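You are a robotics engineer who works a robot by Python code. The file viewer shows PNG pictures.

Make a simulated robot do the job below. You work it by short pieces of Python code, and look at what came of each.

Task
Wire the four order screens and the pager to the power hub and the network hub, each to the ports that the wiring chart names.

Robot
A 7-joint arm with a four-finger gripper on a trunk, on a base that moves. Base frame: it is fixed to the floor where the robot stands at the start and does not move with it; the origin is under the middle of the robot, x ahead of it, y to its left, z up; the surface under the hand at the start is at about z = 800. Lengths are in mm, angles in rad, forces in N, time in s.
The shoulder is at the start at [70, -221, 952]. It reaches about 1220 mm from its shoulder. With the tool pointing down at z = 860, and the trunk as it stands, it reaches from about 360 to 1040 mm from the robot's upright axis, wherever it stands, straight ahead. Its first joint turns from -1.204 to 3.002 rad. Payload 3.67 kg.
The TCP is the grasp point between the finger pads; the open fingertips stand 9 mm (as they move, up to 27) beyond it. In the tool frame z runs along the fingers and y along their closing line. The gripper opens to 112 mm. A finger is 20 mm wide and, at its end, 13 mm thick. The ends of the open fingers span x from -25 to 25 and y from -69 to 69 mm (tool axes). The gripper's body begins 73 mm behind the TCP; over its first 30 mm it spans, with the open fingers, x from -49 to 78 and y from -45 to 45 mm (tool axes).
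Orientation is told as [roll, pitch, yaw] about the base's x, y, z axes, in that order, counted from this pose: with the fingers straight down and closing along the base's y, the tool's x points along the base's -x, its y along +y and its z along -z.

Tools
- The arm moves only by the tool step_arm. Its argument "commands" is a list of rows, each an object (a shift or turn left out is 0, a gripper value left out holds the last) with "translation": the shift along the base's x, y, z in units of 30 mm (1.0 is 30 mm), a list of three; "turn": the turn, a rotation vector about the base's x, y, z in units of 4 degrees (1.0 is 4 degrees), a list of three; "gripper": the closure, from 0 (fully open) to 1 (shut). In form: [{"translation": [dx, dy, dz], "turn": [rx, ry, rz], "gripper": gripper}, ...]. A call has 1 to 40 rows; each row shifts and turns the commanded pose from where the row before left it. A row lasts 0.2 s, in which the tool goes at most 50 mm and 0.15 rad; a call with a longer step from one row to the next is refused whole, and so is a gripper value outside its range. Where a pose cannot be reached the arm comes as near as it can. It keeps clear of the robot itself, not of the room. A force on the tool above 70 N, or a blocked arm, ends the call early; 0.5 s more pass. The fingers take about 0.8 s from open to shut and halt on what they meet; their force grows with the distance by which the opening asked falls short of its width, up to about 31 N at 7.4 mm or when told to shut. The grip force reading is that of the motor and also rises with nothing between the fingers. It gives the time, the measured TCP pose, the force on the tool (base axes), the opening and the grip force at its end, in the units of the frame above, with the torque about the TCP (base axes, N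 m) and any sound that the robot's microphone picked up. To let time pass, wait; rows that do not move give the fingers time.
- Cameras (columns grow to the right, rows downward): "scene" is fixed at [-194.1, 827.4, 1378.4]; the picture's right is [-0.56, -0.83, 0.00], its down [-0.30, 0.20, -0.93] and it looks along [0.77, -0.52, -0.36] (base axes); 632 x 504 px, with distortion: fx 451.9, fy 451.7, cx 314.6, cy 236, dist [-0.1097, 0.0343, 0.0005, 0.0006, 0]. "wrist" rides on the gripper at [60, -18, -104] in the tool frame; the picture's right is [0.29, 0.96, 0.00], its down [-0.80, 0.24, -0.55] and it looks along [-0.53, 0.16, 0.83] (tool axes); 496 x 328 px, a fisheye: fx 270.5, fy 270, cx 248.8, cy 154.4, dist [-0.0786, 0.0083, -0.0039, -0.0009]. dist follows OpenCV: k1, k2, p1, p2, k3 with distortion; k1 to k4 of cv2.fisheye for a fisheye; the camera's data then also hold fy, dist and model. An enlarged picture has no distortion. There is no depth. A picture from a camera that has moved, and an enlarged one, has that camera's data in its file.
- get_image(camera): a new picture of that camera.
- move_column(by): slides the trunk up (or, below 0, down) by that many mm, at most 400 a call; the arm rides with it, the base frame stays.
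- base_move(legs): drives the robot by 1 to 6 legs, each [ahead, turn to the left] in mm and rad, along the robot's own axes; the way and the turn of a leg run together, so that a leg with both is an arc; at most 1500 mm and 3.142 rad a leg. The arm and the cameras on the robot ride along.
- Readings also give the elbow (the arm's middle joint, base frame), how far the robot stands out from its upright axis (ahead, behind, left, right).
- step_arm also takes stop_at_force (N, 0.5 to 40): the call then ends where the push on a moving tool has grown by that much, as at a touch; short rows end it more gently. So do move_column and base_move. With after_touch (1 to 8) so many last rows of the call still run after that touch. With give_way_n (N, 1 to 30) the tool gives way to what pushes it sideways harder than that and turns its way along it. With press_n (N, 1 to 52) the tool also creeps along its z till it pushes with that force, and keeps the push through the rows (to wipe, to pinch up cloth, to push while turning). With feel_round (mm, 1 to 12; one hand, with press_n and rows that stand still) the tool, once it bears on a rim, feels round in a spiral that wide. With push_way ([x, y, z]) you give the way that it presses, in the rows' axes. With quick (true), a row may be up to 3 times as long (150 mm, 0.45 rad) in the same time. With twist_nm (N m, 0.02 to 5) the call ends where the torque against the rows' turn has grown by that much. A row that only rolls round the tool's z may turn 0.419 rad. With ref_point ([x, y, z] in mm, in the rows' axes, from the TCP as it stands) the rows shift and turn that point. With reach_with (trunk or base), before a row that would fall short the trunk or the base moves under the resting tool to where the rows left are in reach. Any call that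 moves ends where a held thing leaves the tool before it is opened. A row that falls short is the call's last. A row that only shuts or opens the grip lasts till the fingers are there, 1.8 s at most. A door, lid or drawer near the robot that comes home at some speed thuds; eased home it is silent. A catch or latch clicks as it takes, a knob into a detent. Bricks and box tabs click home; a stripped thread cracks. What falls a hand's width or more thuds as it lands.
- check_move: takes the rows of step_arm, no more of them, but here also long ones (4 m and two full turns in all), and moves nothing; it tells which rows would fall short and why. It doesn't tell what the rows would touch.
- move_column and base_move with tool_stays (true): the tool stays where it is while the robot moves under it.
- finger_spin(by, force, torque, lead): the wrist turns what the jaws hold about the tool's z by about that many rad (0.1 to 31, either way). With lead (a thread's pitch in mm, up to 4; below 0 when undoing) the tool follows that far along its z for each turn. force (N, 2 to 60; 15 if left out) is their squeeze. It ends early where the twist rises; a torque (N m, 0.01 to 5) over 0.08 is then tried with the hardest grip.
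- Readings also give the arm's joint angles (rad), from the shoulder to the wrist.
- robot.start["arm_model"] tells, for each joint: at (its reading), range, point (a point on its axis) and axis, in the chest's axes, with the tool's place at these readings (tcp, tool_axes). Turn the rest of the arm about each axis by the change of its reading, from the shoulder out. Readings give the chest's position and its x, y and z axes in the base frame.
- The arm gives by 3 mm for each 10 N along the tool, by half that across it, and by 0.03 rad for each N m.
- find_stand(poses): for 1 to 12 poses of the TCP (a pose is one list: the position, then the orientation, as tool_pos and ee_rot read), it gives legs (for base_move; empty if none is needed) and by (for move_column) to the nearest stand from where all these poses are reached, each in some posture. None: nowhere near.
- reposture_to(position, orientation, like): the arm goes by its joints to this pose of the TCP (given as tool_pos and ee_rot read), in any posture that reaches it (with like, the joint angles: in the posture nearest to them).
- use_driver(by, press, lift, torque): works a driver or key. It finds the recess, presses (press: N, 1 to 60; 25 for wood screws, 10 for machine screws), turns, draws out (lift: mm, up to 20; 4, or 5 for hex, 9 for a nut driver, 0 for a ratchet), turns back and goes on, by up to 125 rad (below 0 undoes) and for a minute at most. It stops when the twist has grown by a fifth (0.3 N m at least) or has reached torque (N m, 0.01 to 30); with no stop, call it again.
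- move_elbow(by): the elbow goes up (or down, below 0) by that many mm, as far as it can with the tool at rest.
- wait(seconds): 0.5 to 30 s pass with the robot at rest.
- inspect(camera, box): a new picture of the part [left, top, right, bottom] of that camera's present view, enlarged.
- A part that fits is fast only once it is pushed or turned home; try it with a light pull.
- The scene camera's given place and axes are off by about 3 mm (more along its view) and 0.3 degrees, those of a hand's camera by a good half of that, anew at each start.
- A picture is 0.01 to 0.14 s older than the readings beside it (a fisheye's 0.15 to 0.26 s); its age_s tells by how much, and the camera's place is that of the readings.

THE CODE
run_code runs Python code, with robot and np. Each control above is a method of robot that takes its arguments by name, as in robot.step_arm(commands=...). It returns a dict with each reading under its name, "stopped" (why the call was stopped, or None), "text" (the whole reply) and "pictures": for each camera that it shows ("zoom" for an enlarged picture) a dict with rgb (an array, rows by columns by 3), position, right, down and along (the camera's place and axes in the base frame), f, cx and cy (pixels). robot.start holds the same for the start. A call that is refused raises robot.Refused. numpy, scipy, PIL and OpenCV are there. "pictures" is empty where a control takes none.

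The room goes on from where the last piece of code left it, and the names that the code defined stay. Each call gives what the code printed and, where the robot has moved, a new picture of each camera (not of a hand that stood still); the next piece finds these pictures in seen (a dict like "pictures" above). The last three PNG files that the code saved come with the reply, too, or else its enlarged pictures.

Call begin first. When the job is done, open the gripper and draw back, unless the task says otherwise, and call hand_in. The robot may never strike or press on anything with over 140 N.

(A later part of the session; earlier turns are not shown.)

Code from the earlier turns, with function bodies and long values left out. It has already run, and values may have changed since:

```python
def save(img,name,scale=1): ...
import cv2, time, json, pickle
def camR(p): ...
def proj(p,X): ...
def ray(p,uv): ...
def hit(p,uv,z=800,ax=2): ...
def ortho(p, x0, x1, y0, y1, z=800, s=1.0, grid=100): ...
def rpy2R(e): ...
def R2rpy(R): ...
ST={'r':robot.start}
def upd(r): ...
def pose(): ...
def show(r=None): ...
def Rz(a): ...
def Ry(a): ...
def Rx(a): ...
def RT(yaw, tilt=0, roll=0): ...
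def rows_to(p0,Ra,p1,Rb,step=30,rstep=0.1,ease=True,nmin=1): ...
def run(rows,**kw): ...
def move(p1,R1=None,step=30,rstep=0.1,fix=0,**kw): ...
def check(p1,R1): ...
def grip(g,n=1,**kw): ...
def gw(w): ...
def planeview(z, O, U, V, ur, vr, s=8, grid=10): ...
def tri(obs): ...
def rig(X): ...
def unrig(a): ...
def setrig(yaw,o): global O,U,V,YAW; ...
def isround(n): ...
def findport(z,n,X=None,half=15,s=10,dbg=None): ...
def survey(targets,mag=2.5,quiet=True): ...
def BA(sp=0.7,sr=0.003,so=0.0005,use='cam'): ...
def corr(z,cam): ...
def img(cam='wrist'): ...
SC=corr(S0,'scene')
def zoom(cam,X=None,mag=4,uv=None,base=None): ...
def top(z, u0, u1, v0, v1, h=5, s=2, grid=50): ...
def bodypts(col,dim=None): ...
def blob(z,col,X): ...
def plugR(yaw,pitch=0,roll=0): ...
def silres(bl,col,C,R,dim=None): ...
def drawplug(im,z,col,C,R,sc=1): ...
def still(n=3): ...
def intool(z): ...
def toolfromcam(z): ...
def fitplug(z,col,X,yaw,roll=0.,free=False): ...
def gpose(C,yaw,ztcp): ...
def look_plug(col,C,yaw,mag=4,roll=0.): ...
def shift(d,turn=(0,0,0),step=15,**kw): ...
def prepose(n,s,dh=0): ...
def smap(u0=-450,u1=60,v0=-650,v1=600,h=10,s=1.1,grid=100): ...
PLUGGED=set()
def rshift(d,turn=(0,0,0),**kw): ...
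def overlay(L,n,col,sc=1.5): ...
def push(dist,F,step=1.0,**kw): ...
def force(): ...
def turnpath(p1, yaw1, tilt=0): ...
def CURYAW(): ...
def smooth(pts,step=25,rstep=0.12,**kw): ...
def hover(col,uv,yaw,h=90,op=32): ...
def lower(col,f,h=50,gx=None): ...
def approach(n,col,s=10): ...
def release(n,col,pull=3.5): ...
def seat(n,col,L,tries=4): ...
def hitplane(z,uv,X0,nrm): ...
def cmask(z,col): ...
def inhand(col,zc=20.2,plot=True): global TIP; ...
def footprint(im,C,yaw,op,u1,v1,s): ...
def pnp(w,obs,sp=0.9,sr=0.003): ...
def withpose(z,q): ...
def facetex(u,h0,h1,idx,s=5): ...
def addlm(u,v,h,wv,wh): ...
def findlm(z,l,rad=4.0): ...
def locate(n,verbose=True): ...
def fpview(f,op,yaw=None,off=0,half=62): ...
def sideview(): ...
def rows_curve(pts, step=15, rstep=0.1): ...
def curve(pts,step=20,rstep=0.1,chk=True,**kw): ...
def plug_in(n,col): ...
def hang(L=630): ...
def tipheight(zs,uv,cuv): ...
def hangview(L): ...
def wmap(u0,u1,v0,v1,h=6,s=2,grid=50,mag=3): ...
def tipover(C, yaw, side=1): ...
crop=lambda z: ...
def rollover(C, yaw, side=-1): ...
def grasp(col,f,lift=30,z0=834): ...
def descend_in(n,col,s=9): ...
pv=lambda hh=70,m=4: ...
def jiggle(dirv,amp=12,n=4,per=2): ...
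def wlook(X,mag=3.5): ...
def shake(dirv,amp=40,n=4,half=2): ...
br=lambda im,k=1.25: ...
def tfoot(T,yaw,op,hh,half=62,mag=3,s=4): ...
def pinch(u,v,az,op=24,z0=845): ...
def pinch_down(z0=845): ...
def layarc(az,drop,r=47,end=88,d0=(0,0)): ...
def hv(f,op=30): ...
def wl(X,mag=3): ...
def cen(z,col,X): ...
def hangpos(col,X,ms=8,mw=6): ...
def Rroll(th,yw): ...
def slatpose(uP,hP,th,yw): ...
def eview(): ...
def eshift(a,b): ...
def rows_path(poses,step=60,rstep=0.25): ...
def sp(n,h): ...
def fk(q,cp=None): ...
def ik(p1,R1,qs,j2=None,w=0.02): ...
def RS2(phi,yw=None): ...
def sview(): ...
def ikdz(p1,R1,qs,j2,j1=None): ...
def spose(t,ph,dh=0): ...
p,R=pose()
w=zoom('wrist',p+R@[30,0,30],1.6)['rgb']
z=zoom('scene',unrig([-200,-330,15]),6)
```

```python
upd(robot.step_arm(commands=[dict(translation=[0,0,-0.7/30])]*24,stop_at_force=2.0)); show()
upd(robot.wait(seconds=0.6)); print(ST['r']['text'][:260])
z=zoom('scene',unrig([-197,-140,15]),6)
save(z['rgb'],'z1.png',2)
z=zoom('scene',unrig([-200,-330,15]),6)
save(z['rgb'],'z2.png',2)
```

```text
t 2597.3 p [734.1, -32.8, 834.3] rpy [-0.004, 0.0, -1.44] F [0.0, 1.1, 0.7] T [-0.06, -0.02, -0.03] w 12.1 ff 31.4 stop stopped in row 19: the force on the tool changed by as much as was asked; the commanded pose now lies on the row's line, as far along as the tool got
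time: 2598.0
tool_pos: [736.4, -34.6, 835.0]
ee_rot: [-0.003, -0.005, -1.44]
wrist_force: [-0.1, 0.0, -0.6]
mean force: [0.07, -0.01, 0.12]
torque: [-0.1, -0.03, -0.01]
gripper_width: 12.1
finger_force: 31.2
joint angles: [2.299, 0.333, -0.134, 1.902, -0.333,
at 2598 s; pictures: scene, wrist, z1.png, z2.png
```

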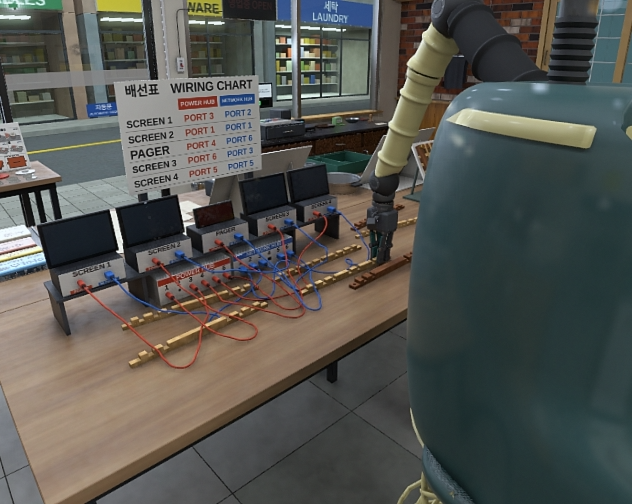

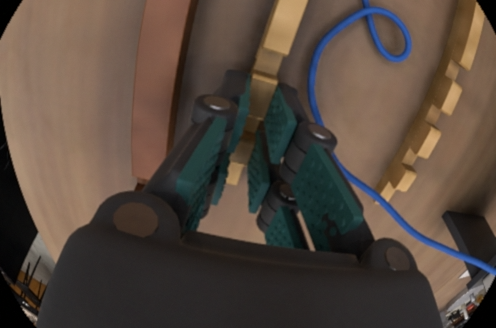

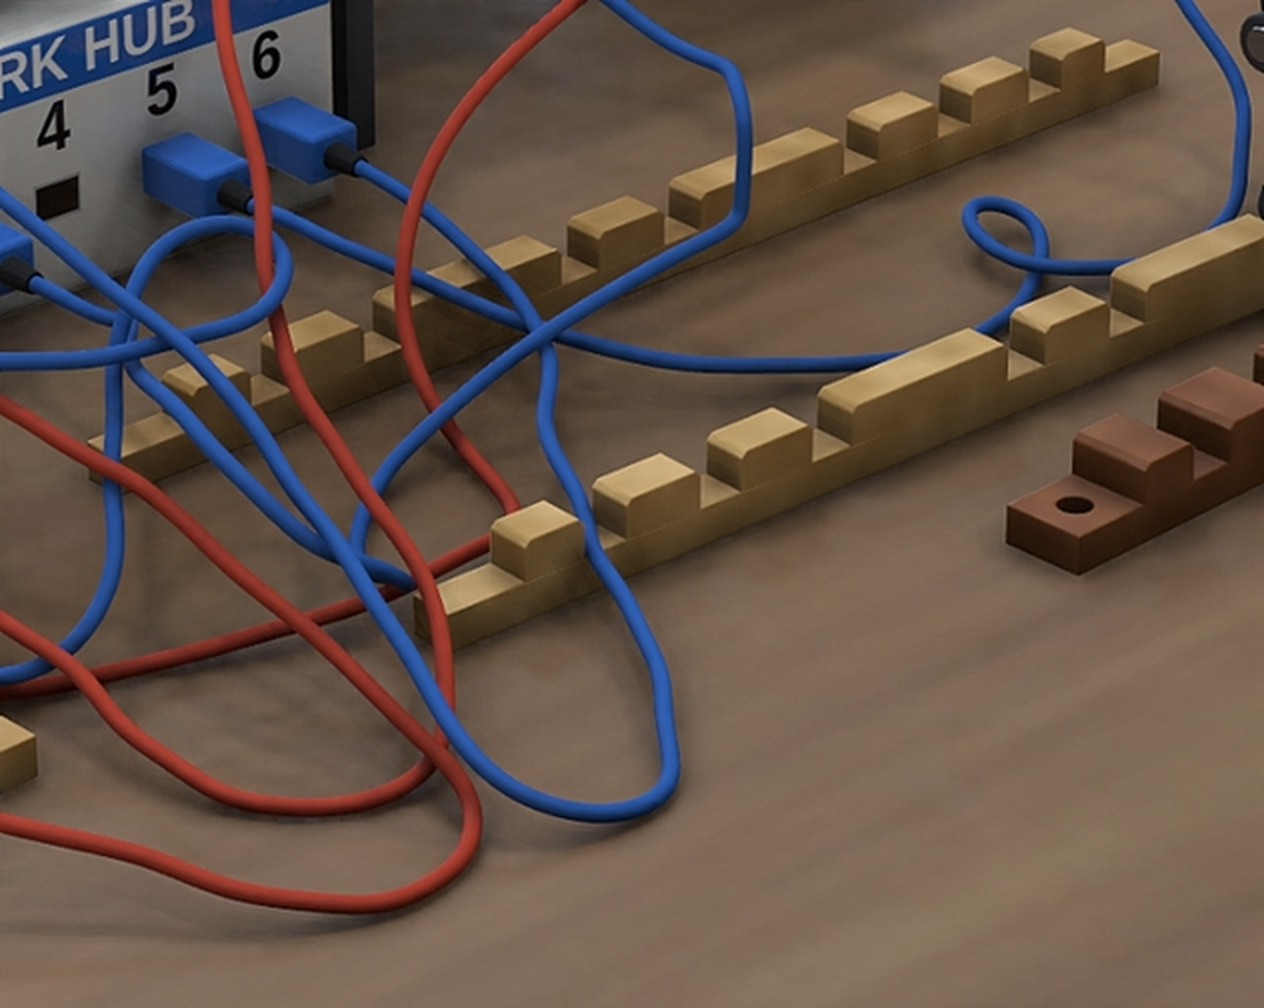

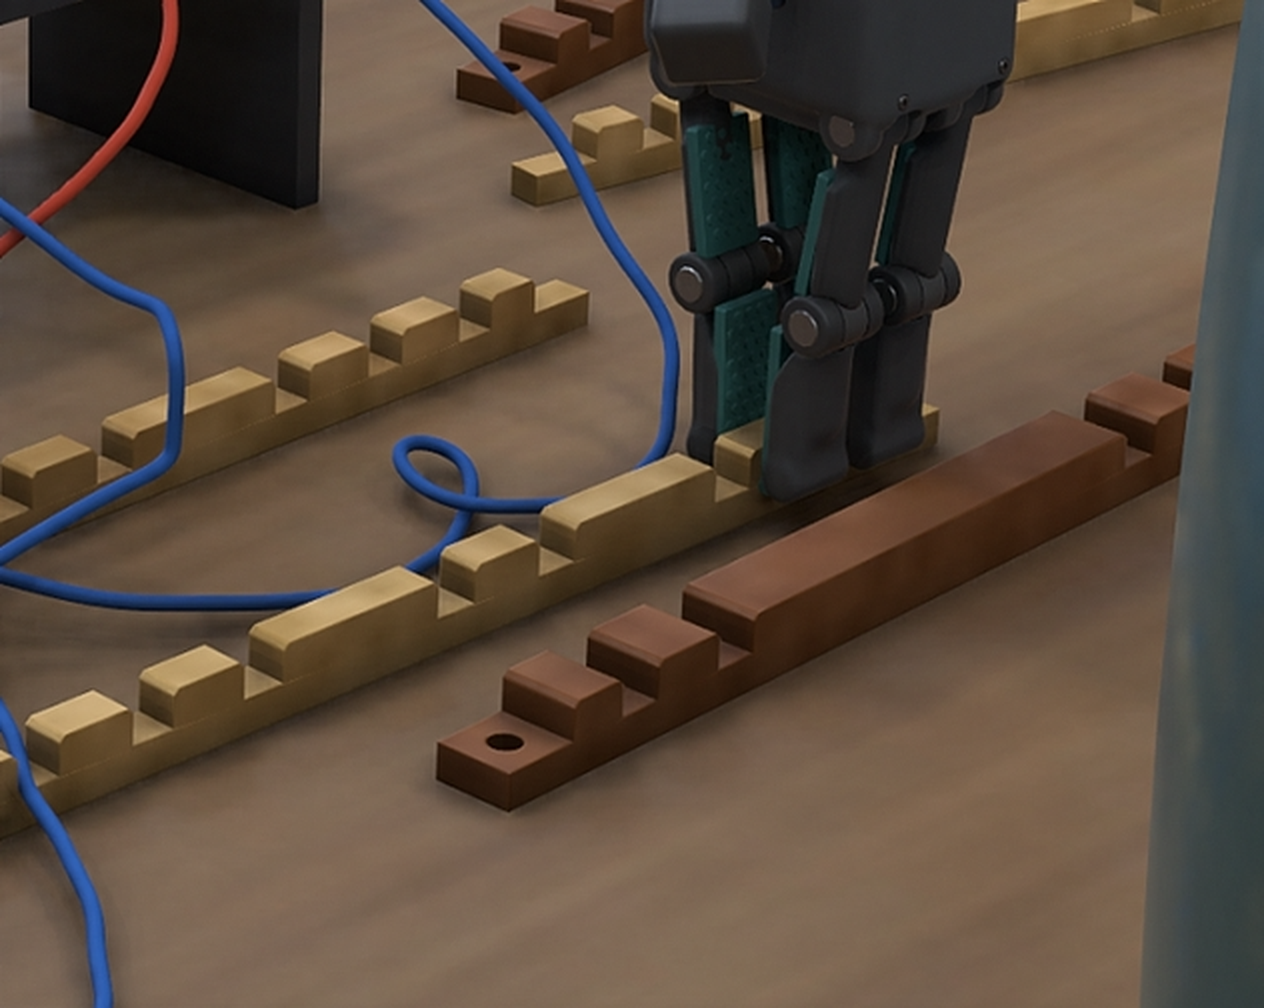

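```python
grip(gw(20)); show()
upd(robot.wait(seconds=1.0)); show()
z=zoom('scene',unrig([-197,-140,15]),6)
save(z['rgb'],'z1.png',1)
z=zoom('scene',unrig([-200,-330,15]),6)
save(z['rgb'],'z2.png',2)
```

```text
t 2598.6 p [736.6, -35.0, 834.5] rpy [-0.003, -0.003, -1.438] F [-0.1, 0.1, -0.3] T [-0.02, -0.02, 0.02] w 19.4 ff 0.3 stop None
t 2599.6 p [736.6, -35.0, 834.6] rpy [-0.003, -0.003, -1.438] F [-0.7, 0.2, 0.0] T [-0.01, 0.0, 0.01] w 19.4 ff 0.1 stop None
at 2600 s; pictures: scene, wrist, z1.png, z2.png
```

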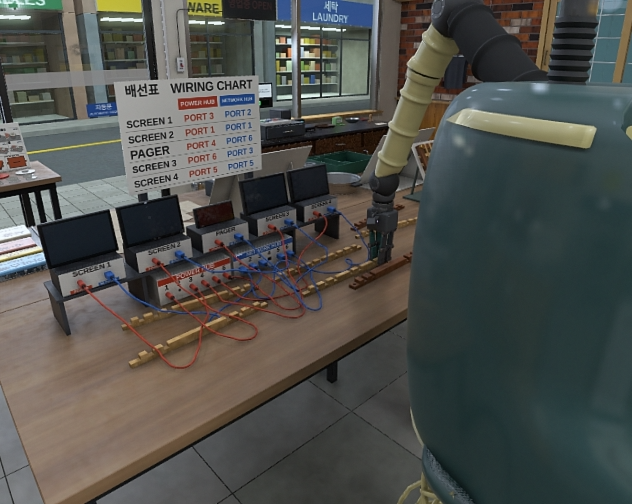

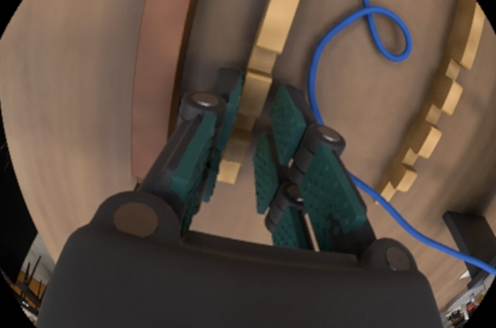

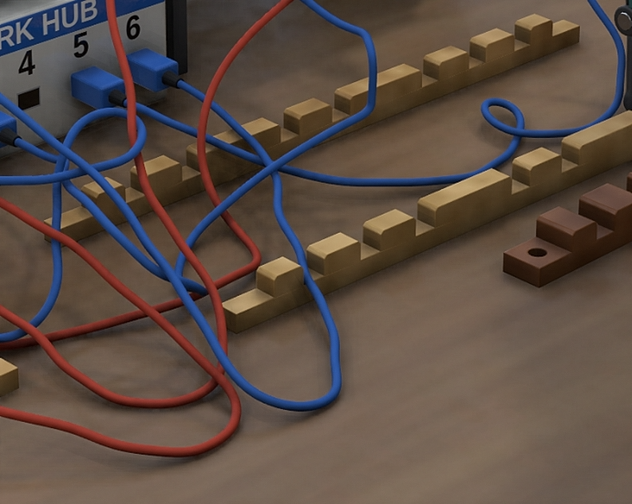

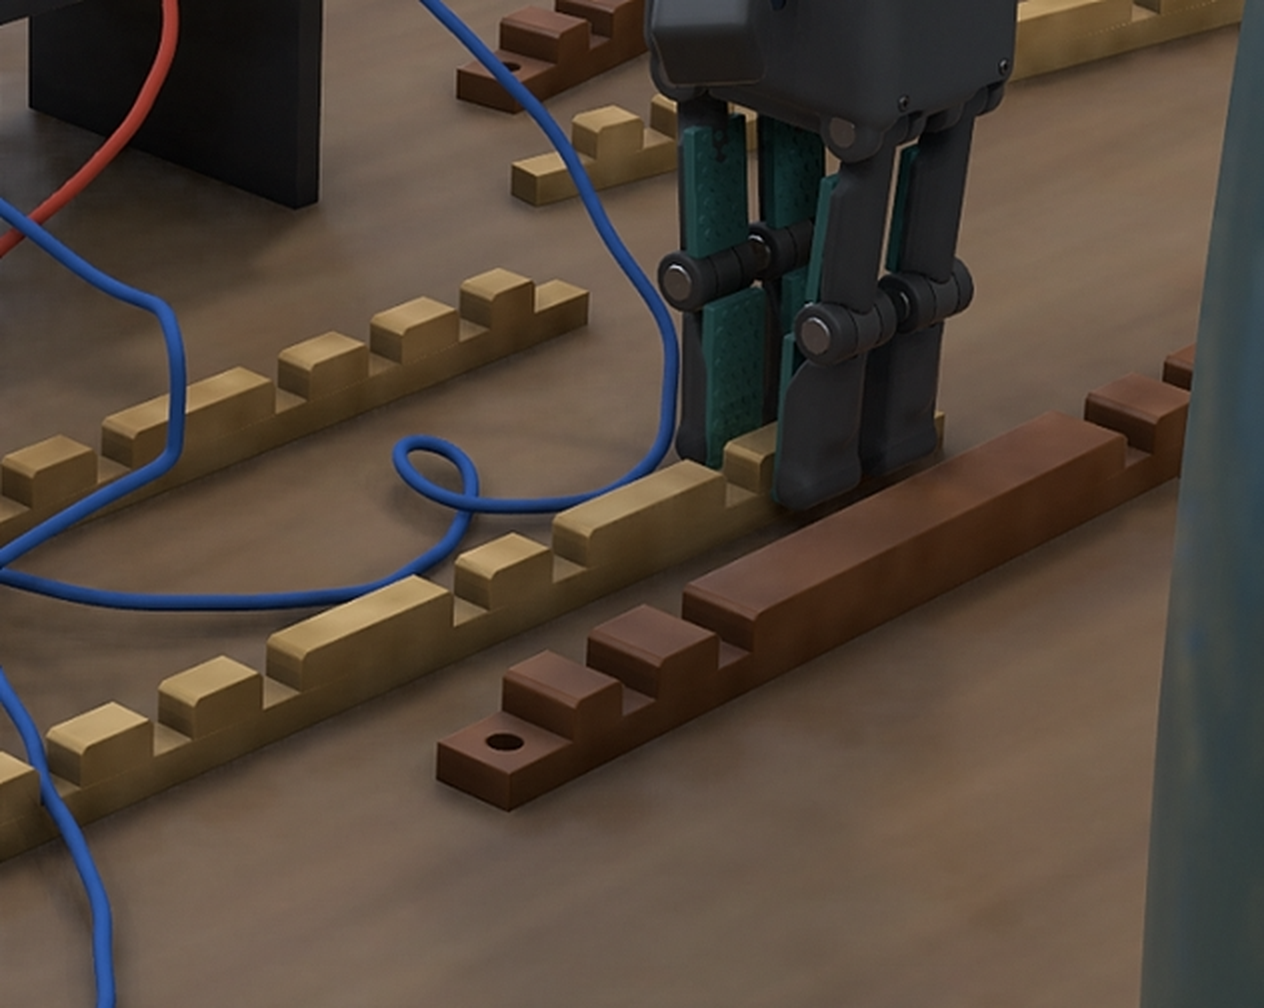

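```python
w0=zoom('wrist',uv=(255,110),mag=3)
s0=zoom('scene',unrig([-200,-270,15]),6)
grip(gw(26)); 
upd(robot.wait(seconds=1.0)); show()
w1=zoom('wrist',uv=(255,110),mag=3)
s1=zoom('scene',unrig([-200,-270,15]),6)
save(np.hstack([w0['rgb'],w1['rgb']]),'z1.png',2)
save(np.hstack([s0['rgb'],s1['rgb']]),'z2.png',1.4)
```

```text
t 2601.2 p [735.0, -35.1, 835.6] rpy [-0.003, -0.003, -1.438] F [0.9, 0.4, -0.7] T [0.0, 0.04, 0.0] w 25.5 ff 0.1 stop None
at 2601 s; pictures: scene, wrist, z1.png, z2.png
```

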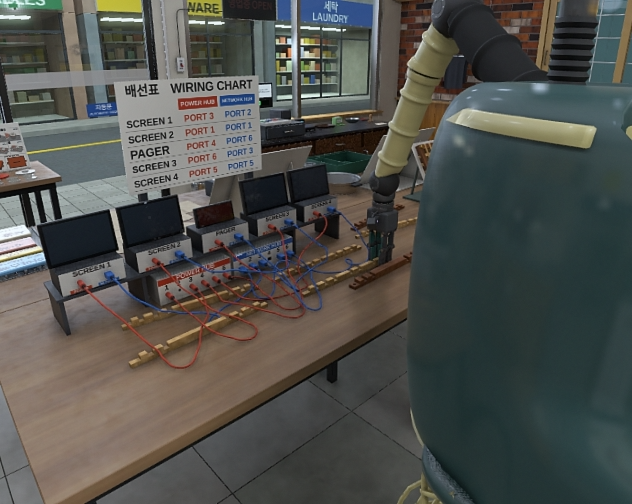

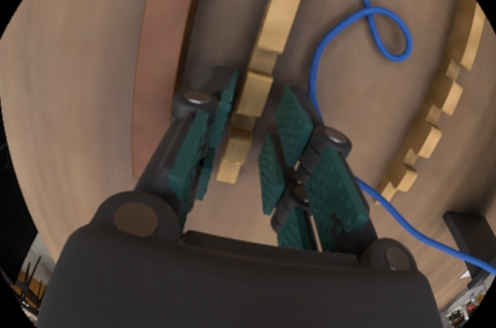

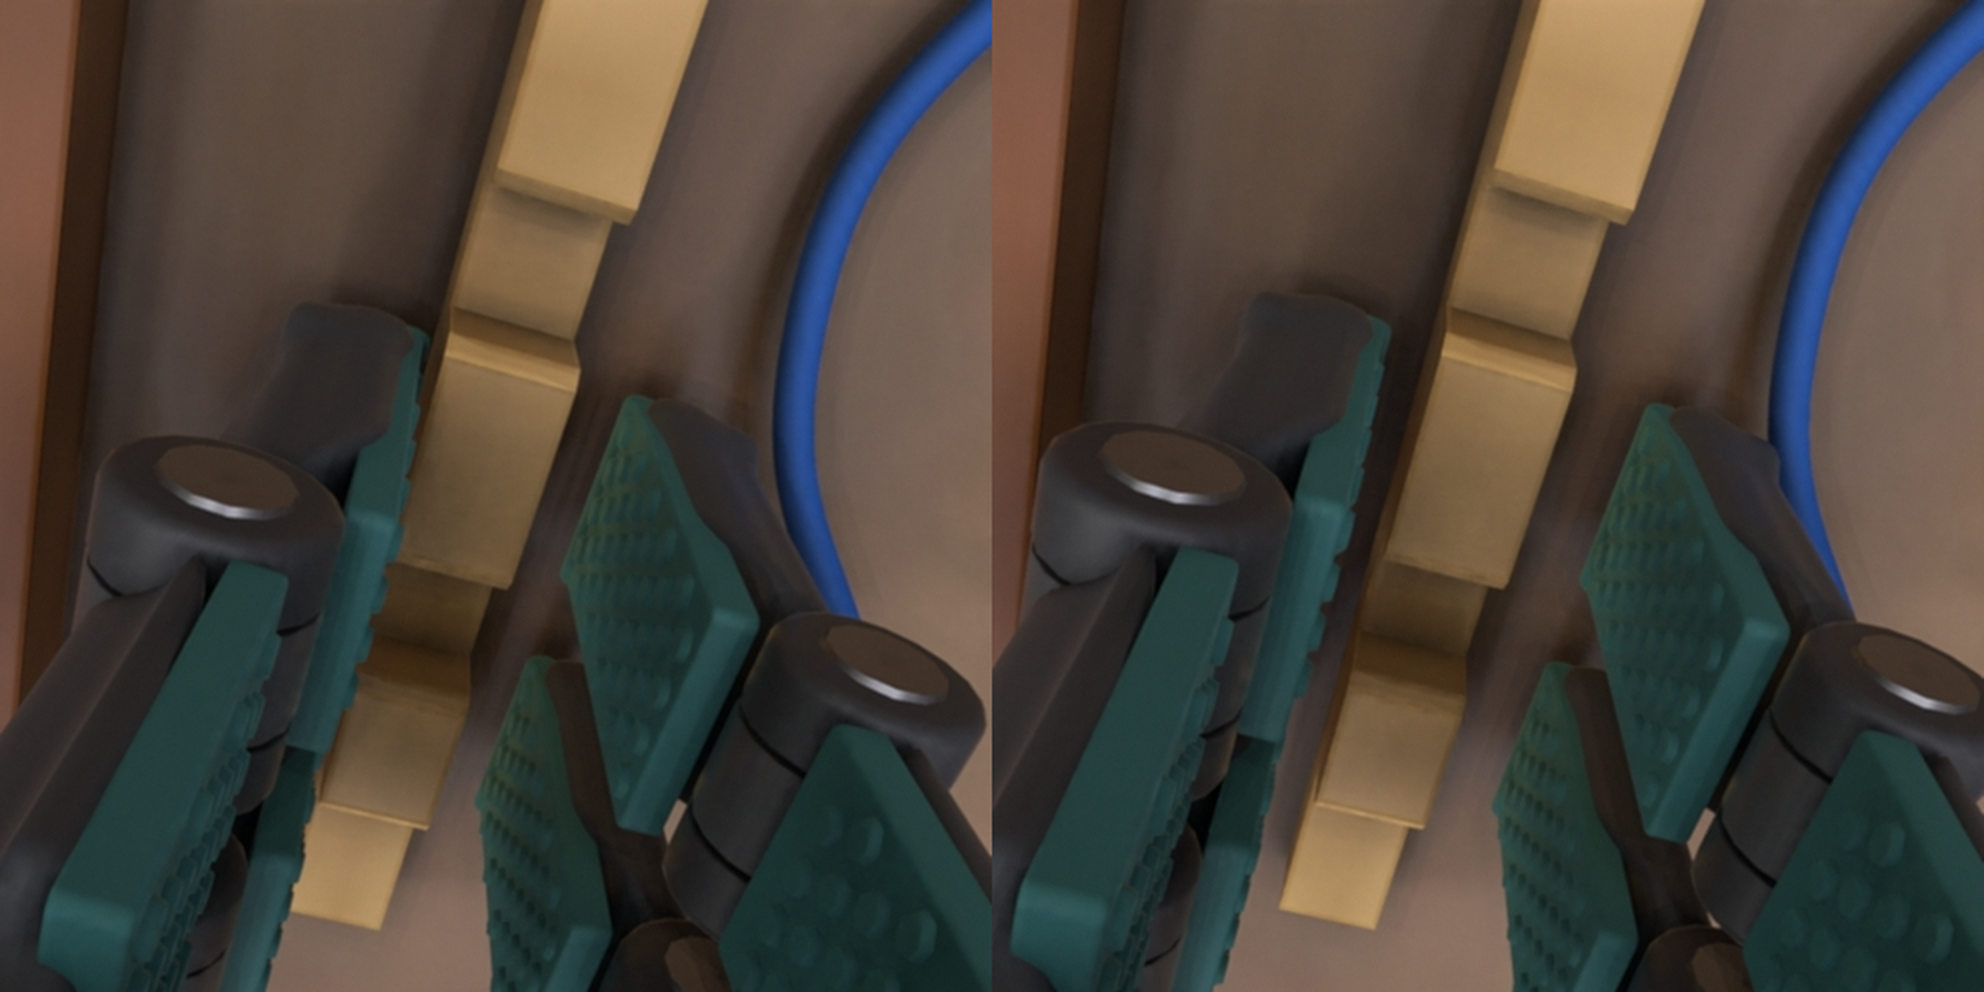

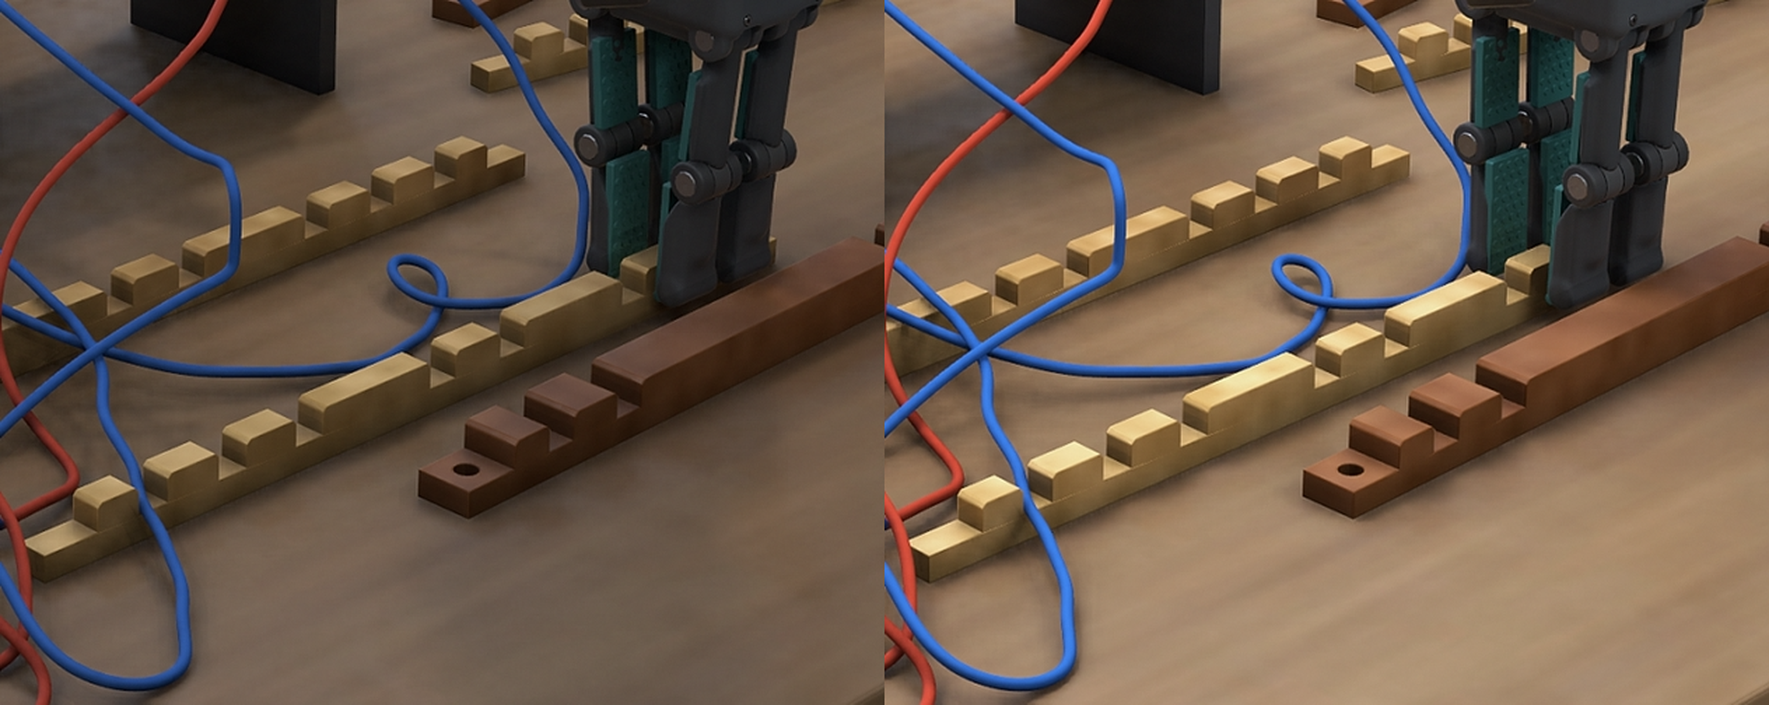

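```python
upd(robot.step_arm(commands=[dict(translation=[0,0,2/30])]*14+[dict(translation=[0,0,6/30])]*8,stop_at_force=3)); show()
s1=zoom('scene',unrig([-200,-270,15]),4)
save(s1['rgb'],'z2.png',2)
```

```text
t 2606.4 p [734.8, -33.5, 910.0] rpy [-0.003, -0.003, -1.438] F [-0.5, 0.2, -0.2] T [0.0, 0.01, 0.0] w 25.5 ff 0.3 stop None
at 2606 s; pictures: scene, wrist, z2.png
```

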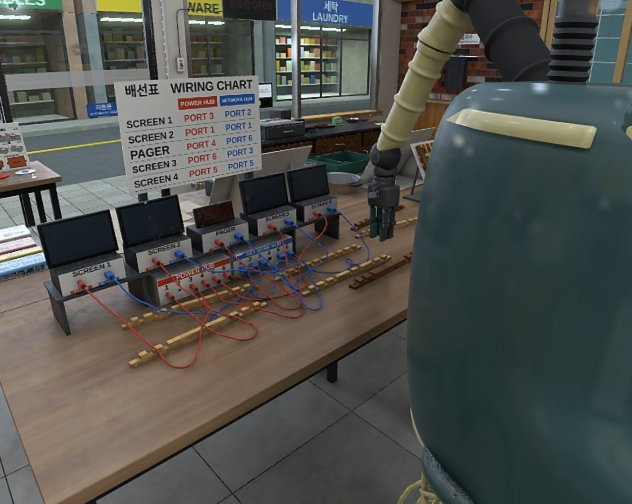

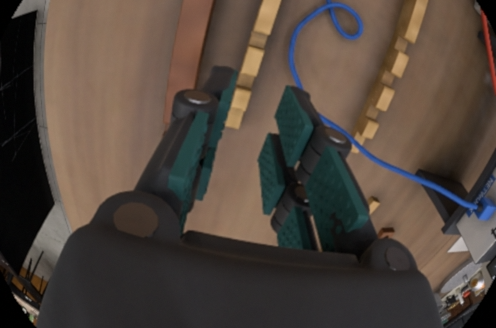

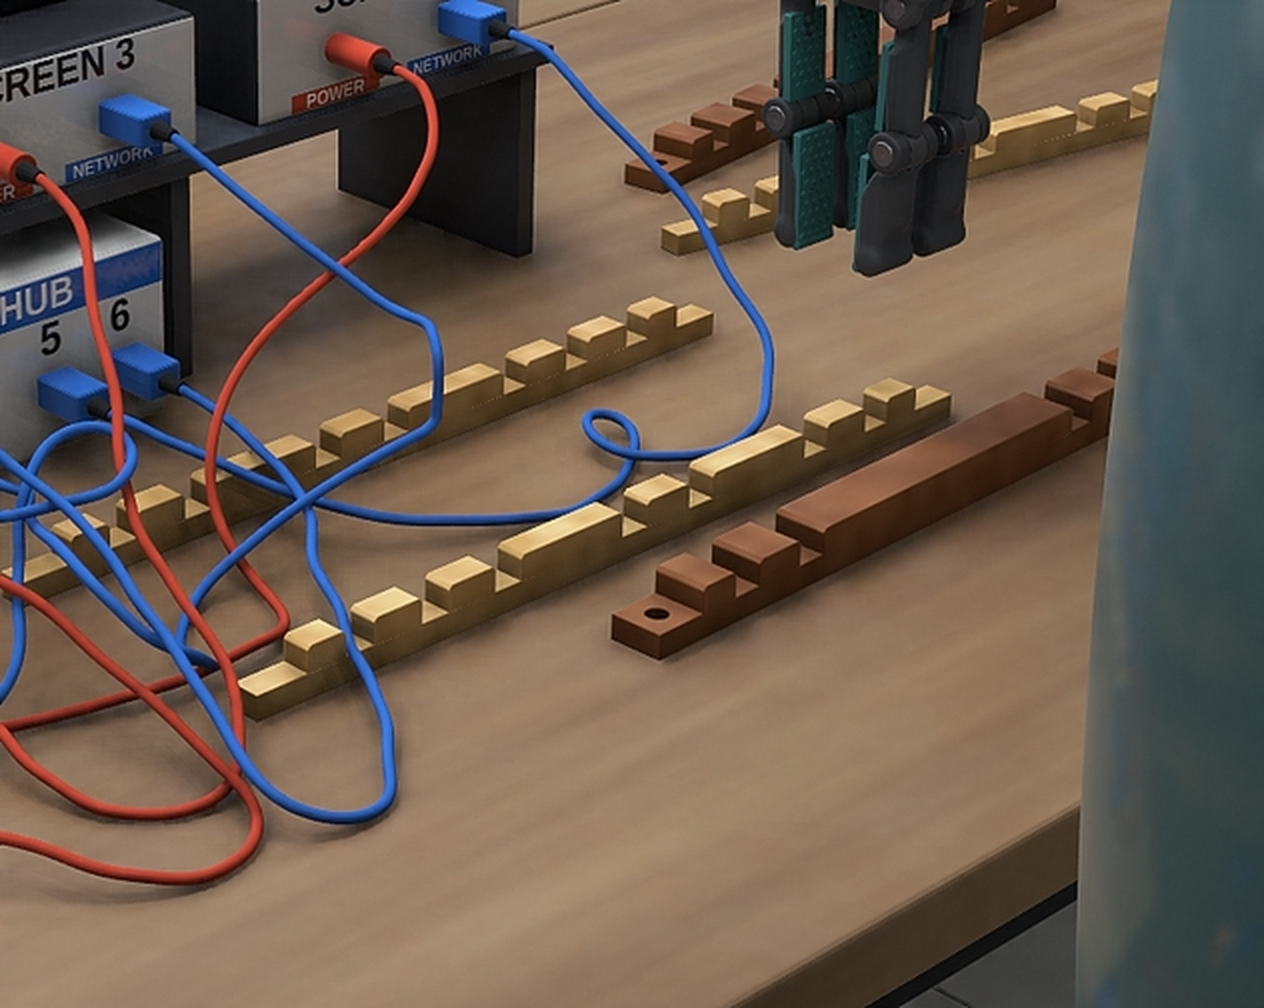

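```python
rshift([-40,0,120],step=12); show()
grip(0.0)
upd(robot.wait(seconds=5)); show()
now=robot.get_image(camera='scene')['pictures']['scene']
try: now=corr(now,'scene')
except Exception as e: print(e)
a=top(SC,-380,40,-700,450,12,1.5,50); b=top(now,-380,40,-700,450,12,1.5,50)
save(br(np.vstack([a,b])),'z1.png',1)
x0,y0,x1,y1=20,150,440,400
save(np.vstack([SC['rgb'][y0:y1,x0:x1],now['rgb'][y0:y1,x0:x1]]),'z2.png',3)
```

```text
t 2609.6 p [694.6, -40.0, 1030.2] rpy [-0.003, -0.003, -1.438] F [0.3, -0.9, 0.0] T [-0.04, 0.02, 0.0] w 25.5 ff 0.1 stop None
t 2615.7 p [694.9, -39.8, 1029.7] rpy [-0.005, -0.003, -1.438] F [0.0, 0.2, 0.0] T [-0.01, -0.03, 0.01] w 111.9 ff 0.1 stop None
at 2616 s; pictures: scene, wrist, z1.png, z2.png
```

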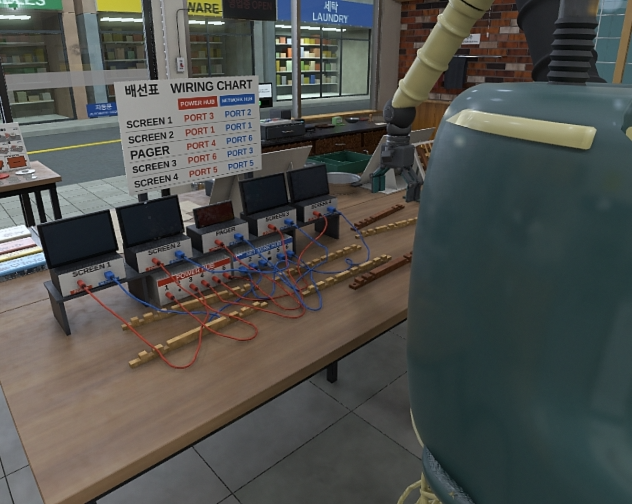

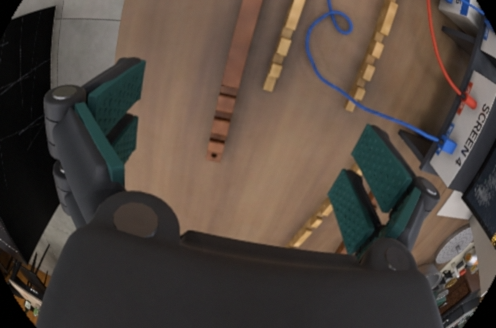

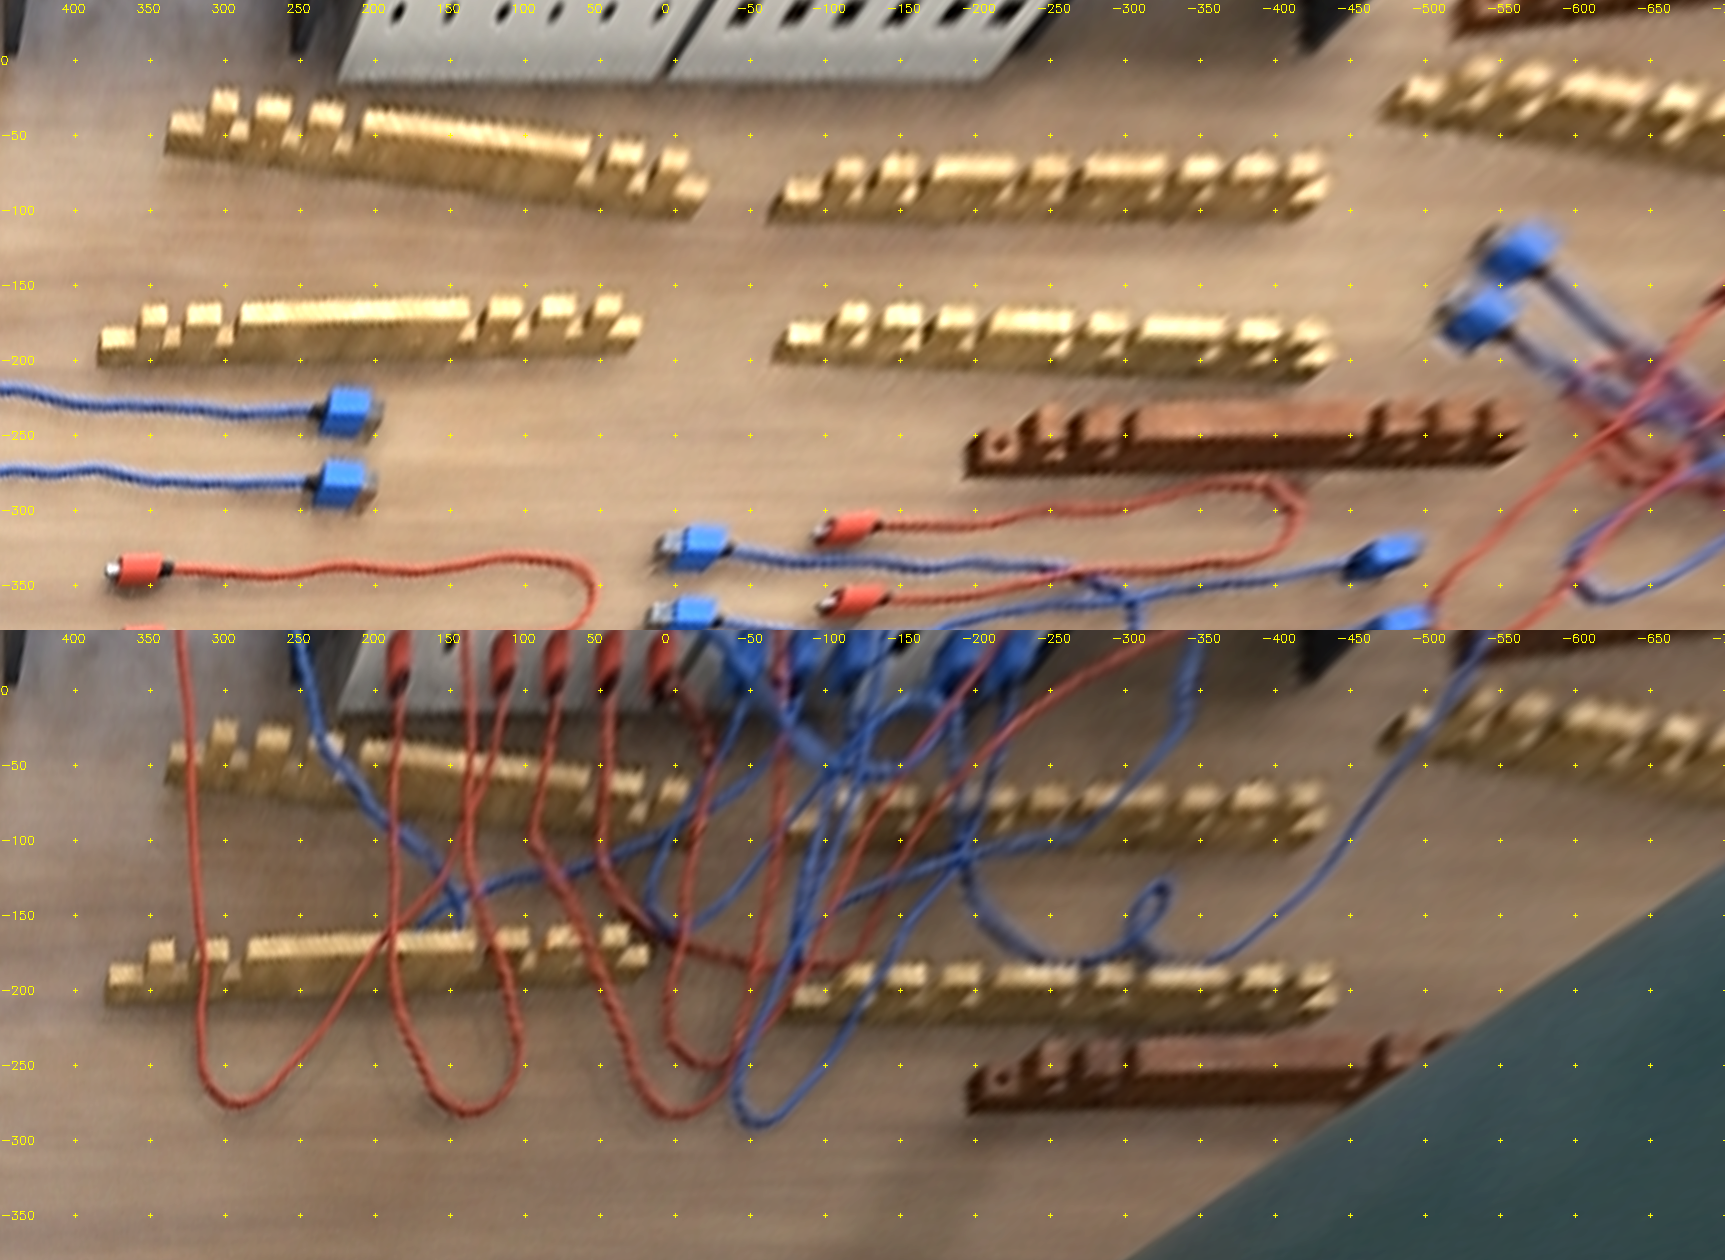

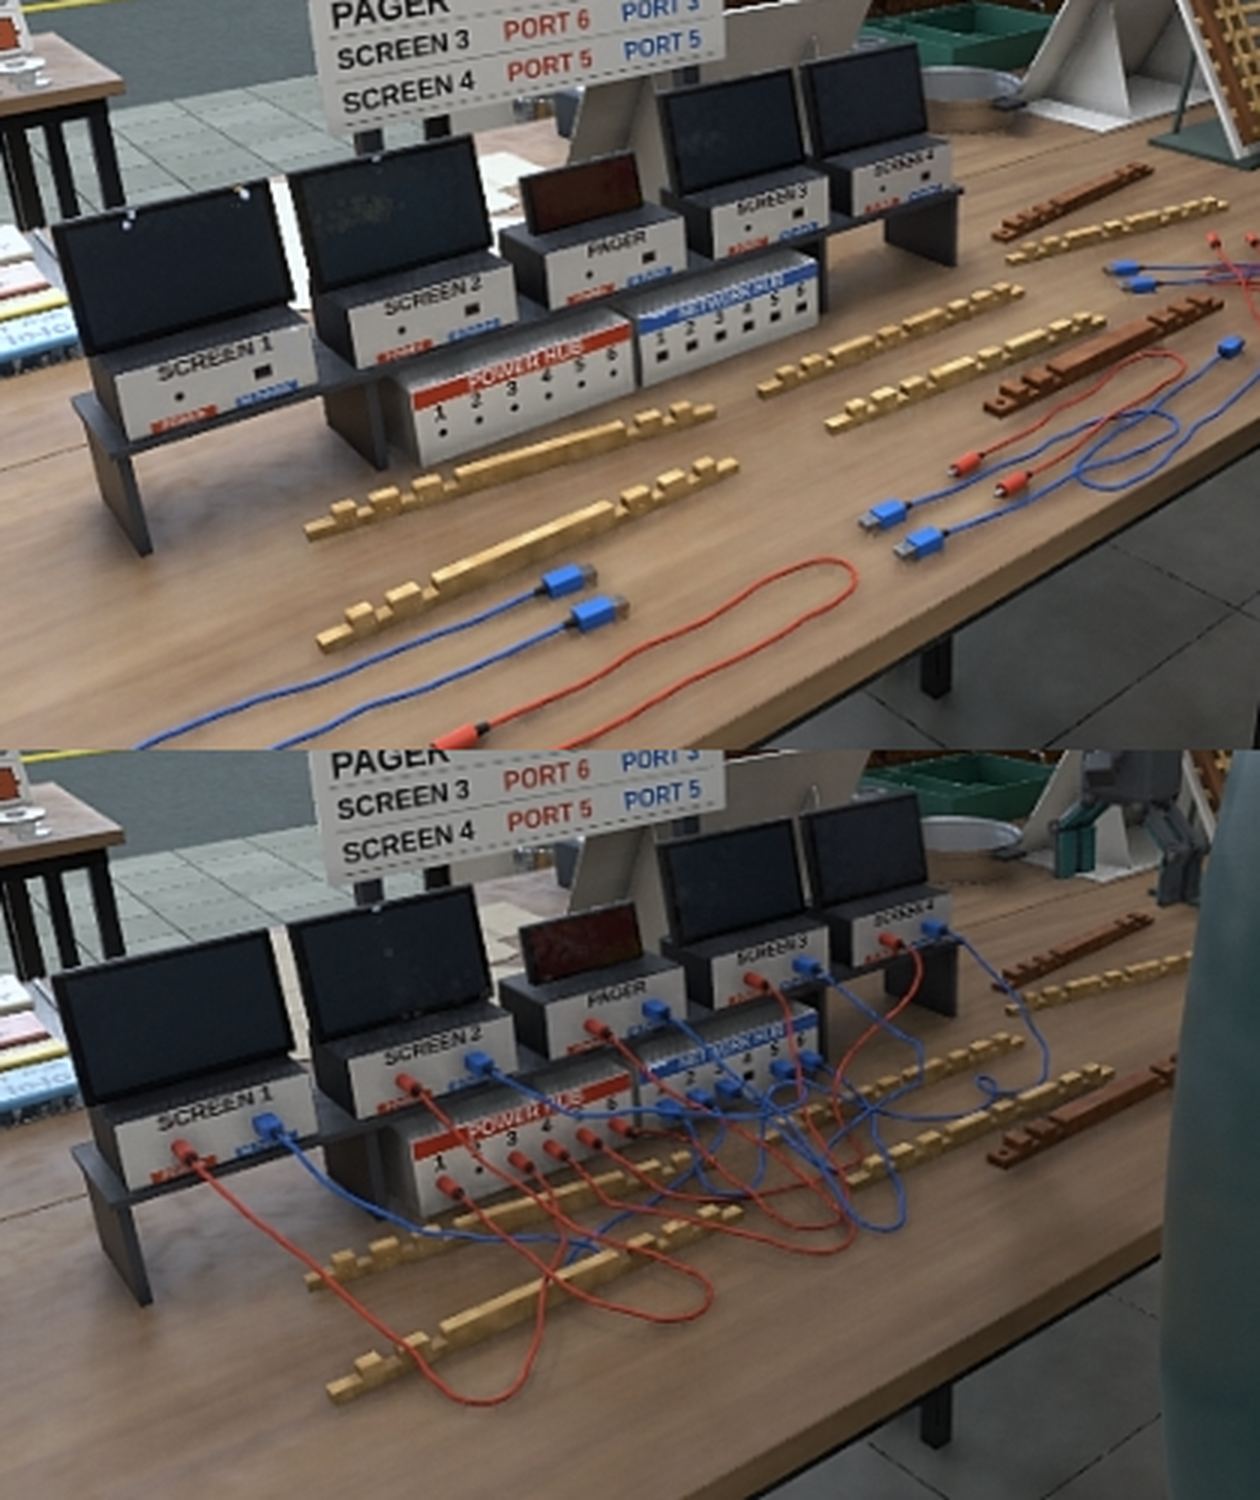

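```python
def zb(box): return robot.inspect(camera='scene',box=box)['pictures']['zoom']['rgb']
a=zb([145,240,250,324]); b=zb([215,222,320,306]); 
c=zb([50,245,155,329]); d=zb([135,205,255,301]); e=zb([240,180,345,264]); f=zb([105,65,275,200])
rs=lambda im:cv2.resize(im,(900,718),interpolation=cv2.INTER_CUBIC)
save(br(np.hstack([rs(a),rs(b)]),1.15),'z1.png')
save(br(np.hstack([rs(c),rs(d)]),1.15),'z2.png')
save(br(np.hstack([rs(e),rs(f)]),1.1),'z3.png')
print(PLUGGED)
```

```text
{'S3n', 'P5', 'S2p', 'S1p', 'P3', 'P1', 'S4p', 'N5', 'N1', 'S2n', 'S1n', 'S4n', 'N3', 'P4', 'S3p', 'PGn', 'P6', 'N2', 'PGp', 'N6'}
at 2616 s; pictures: z1.png, z2.png, z3.png
```

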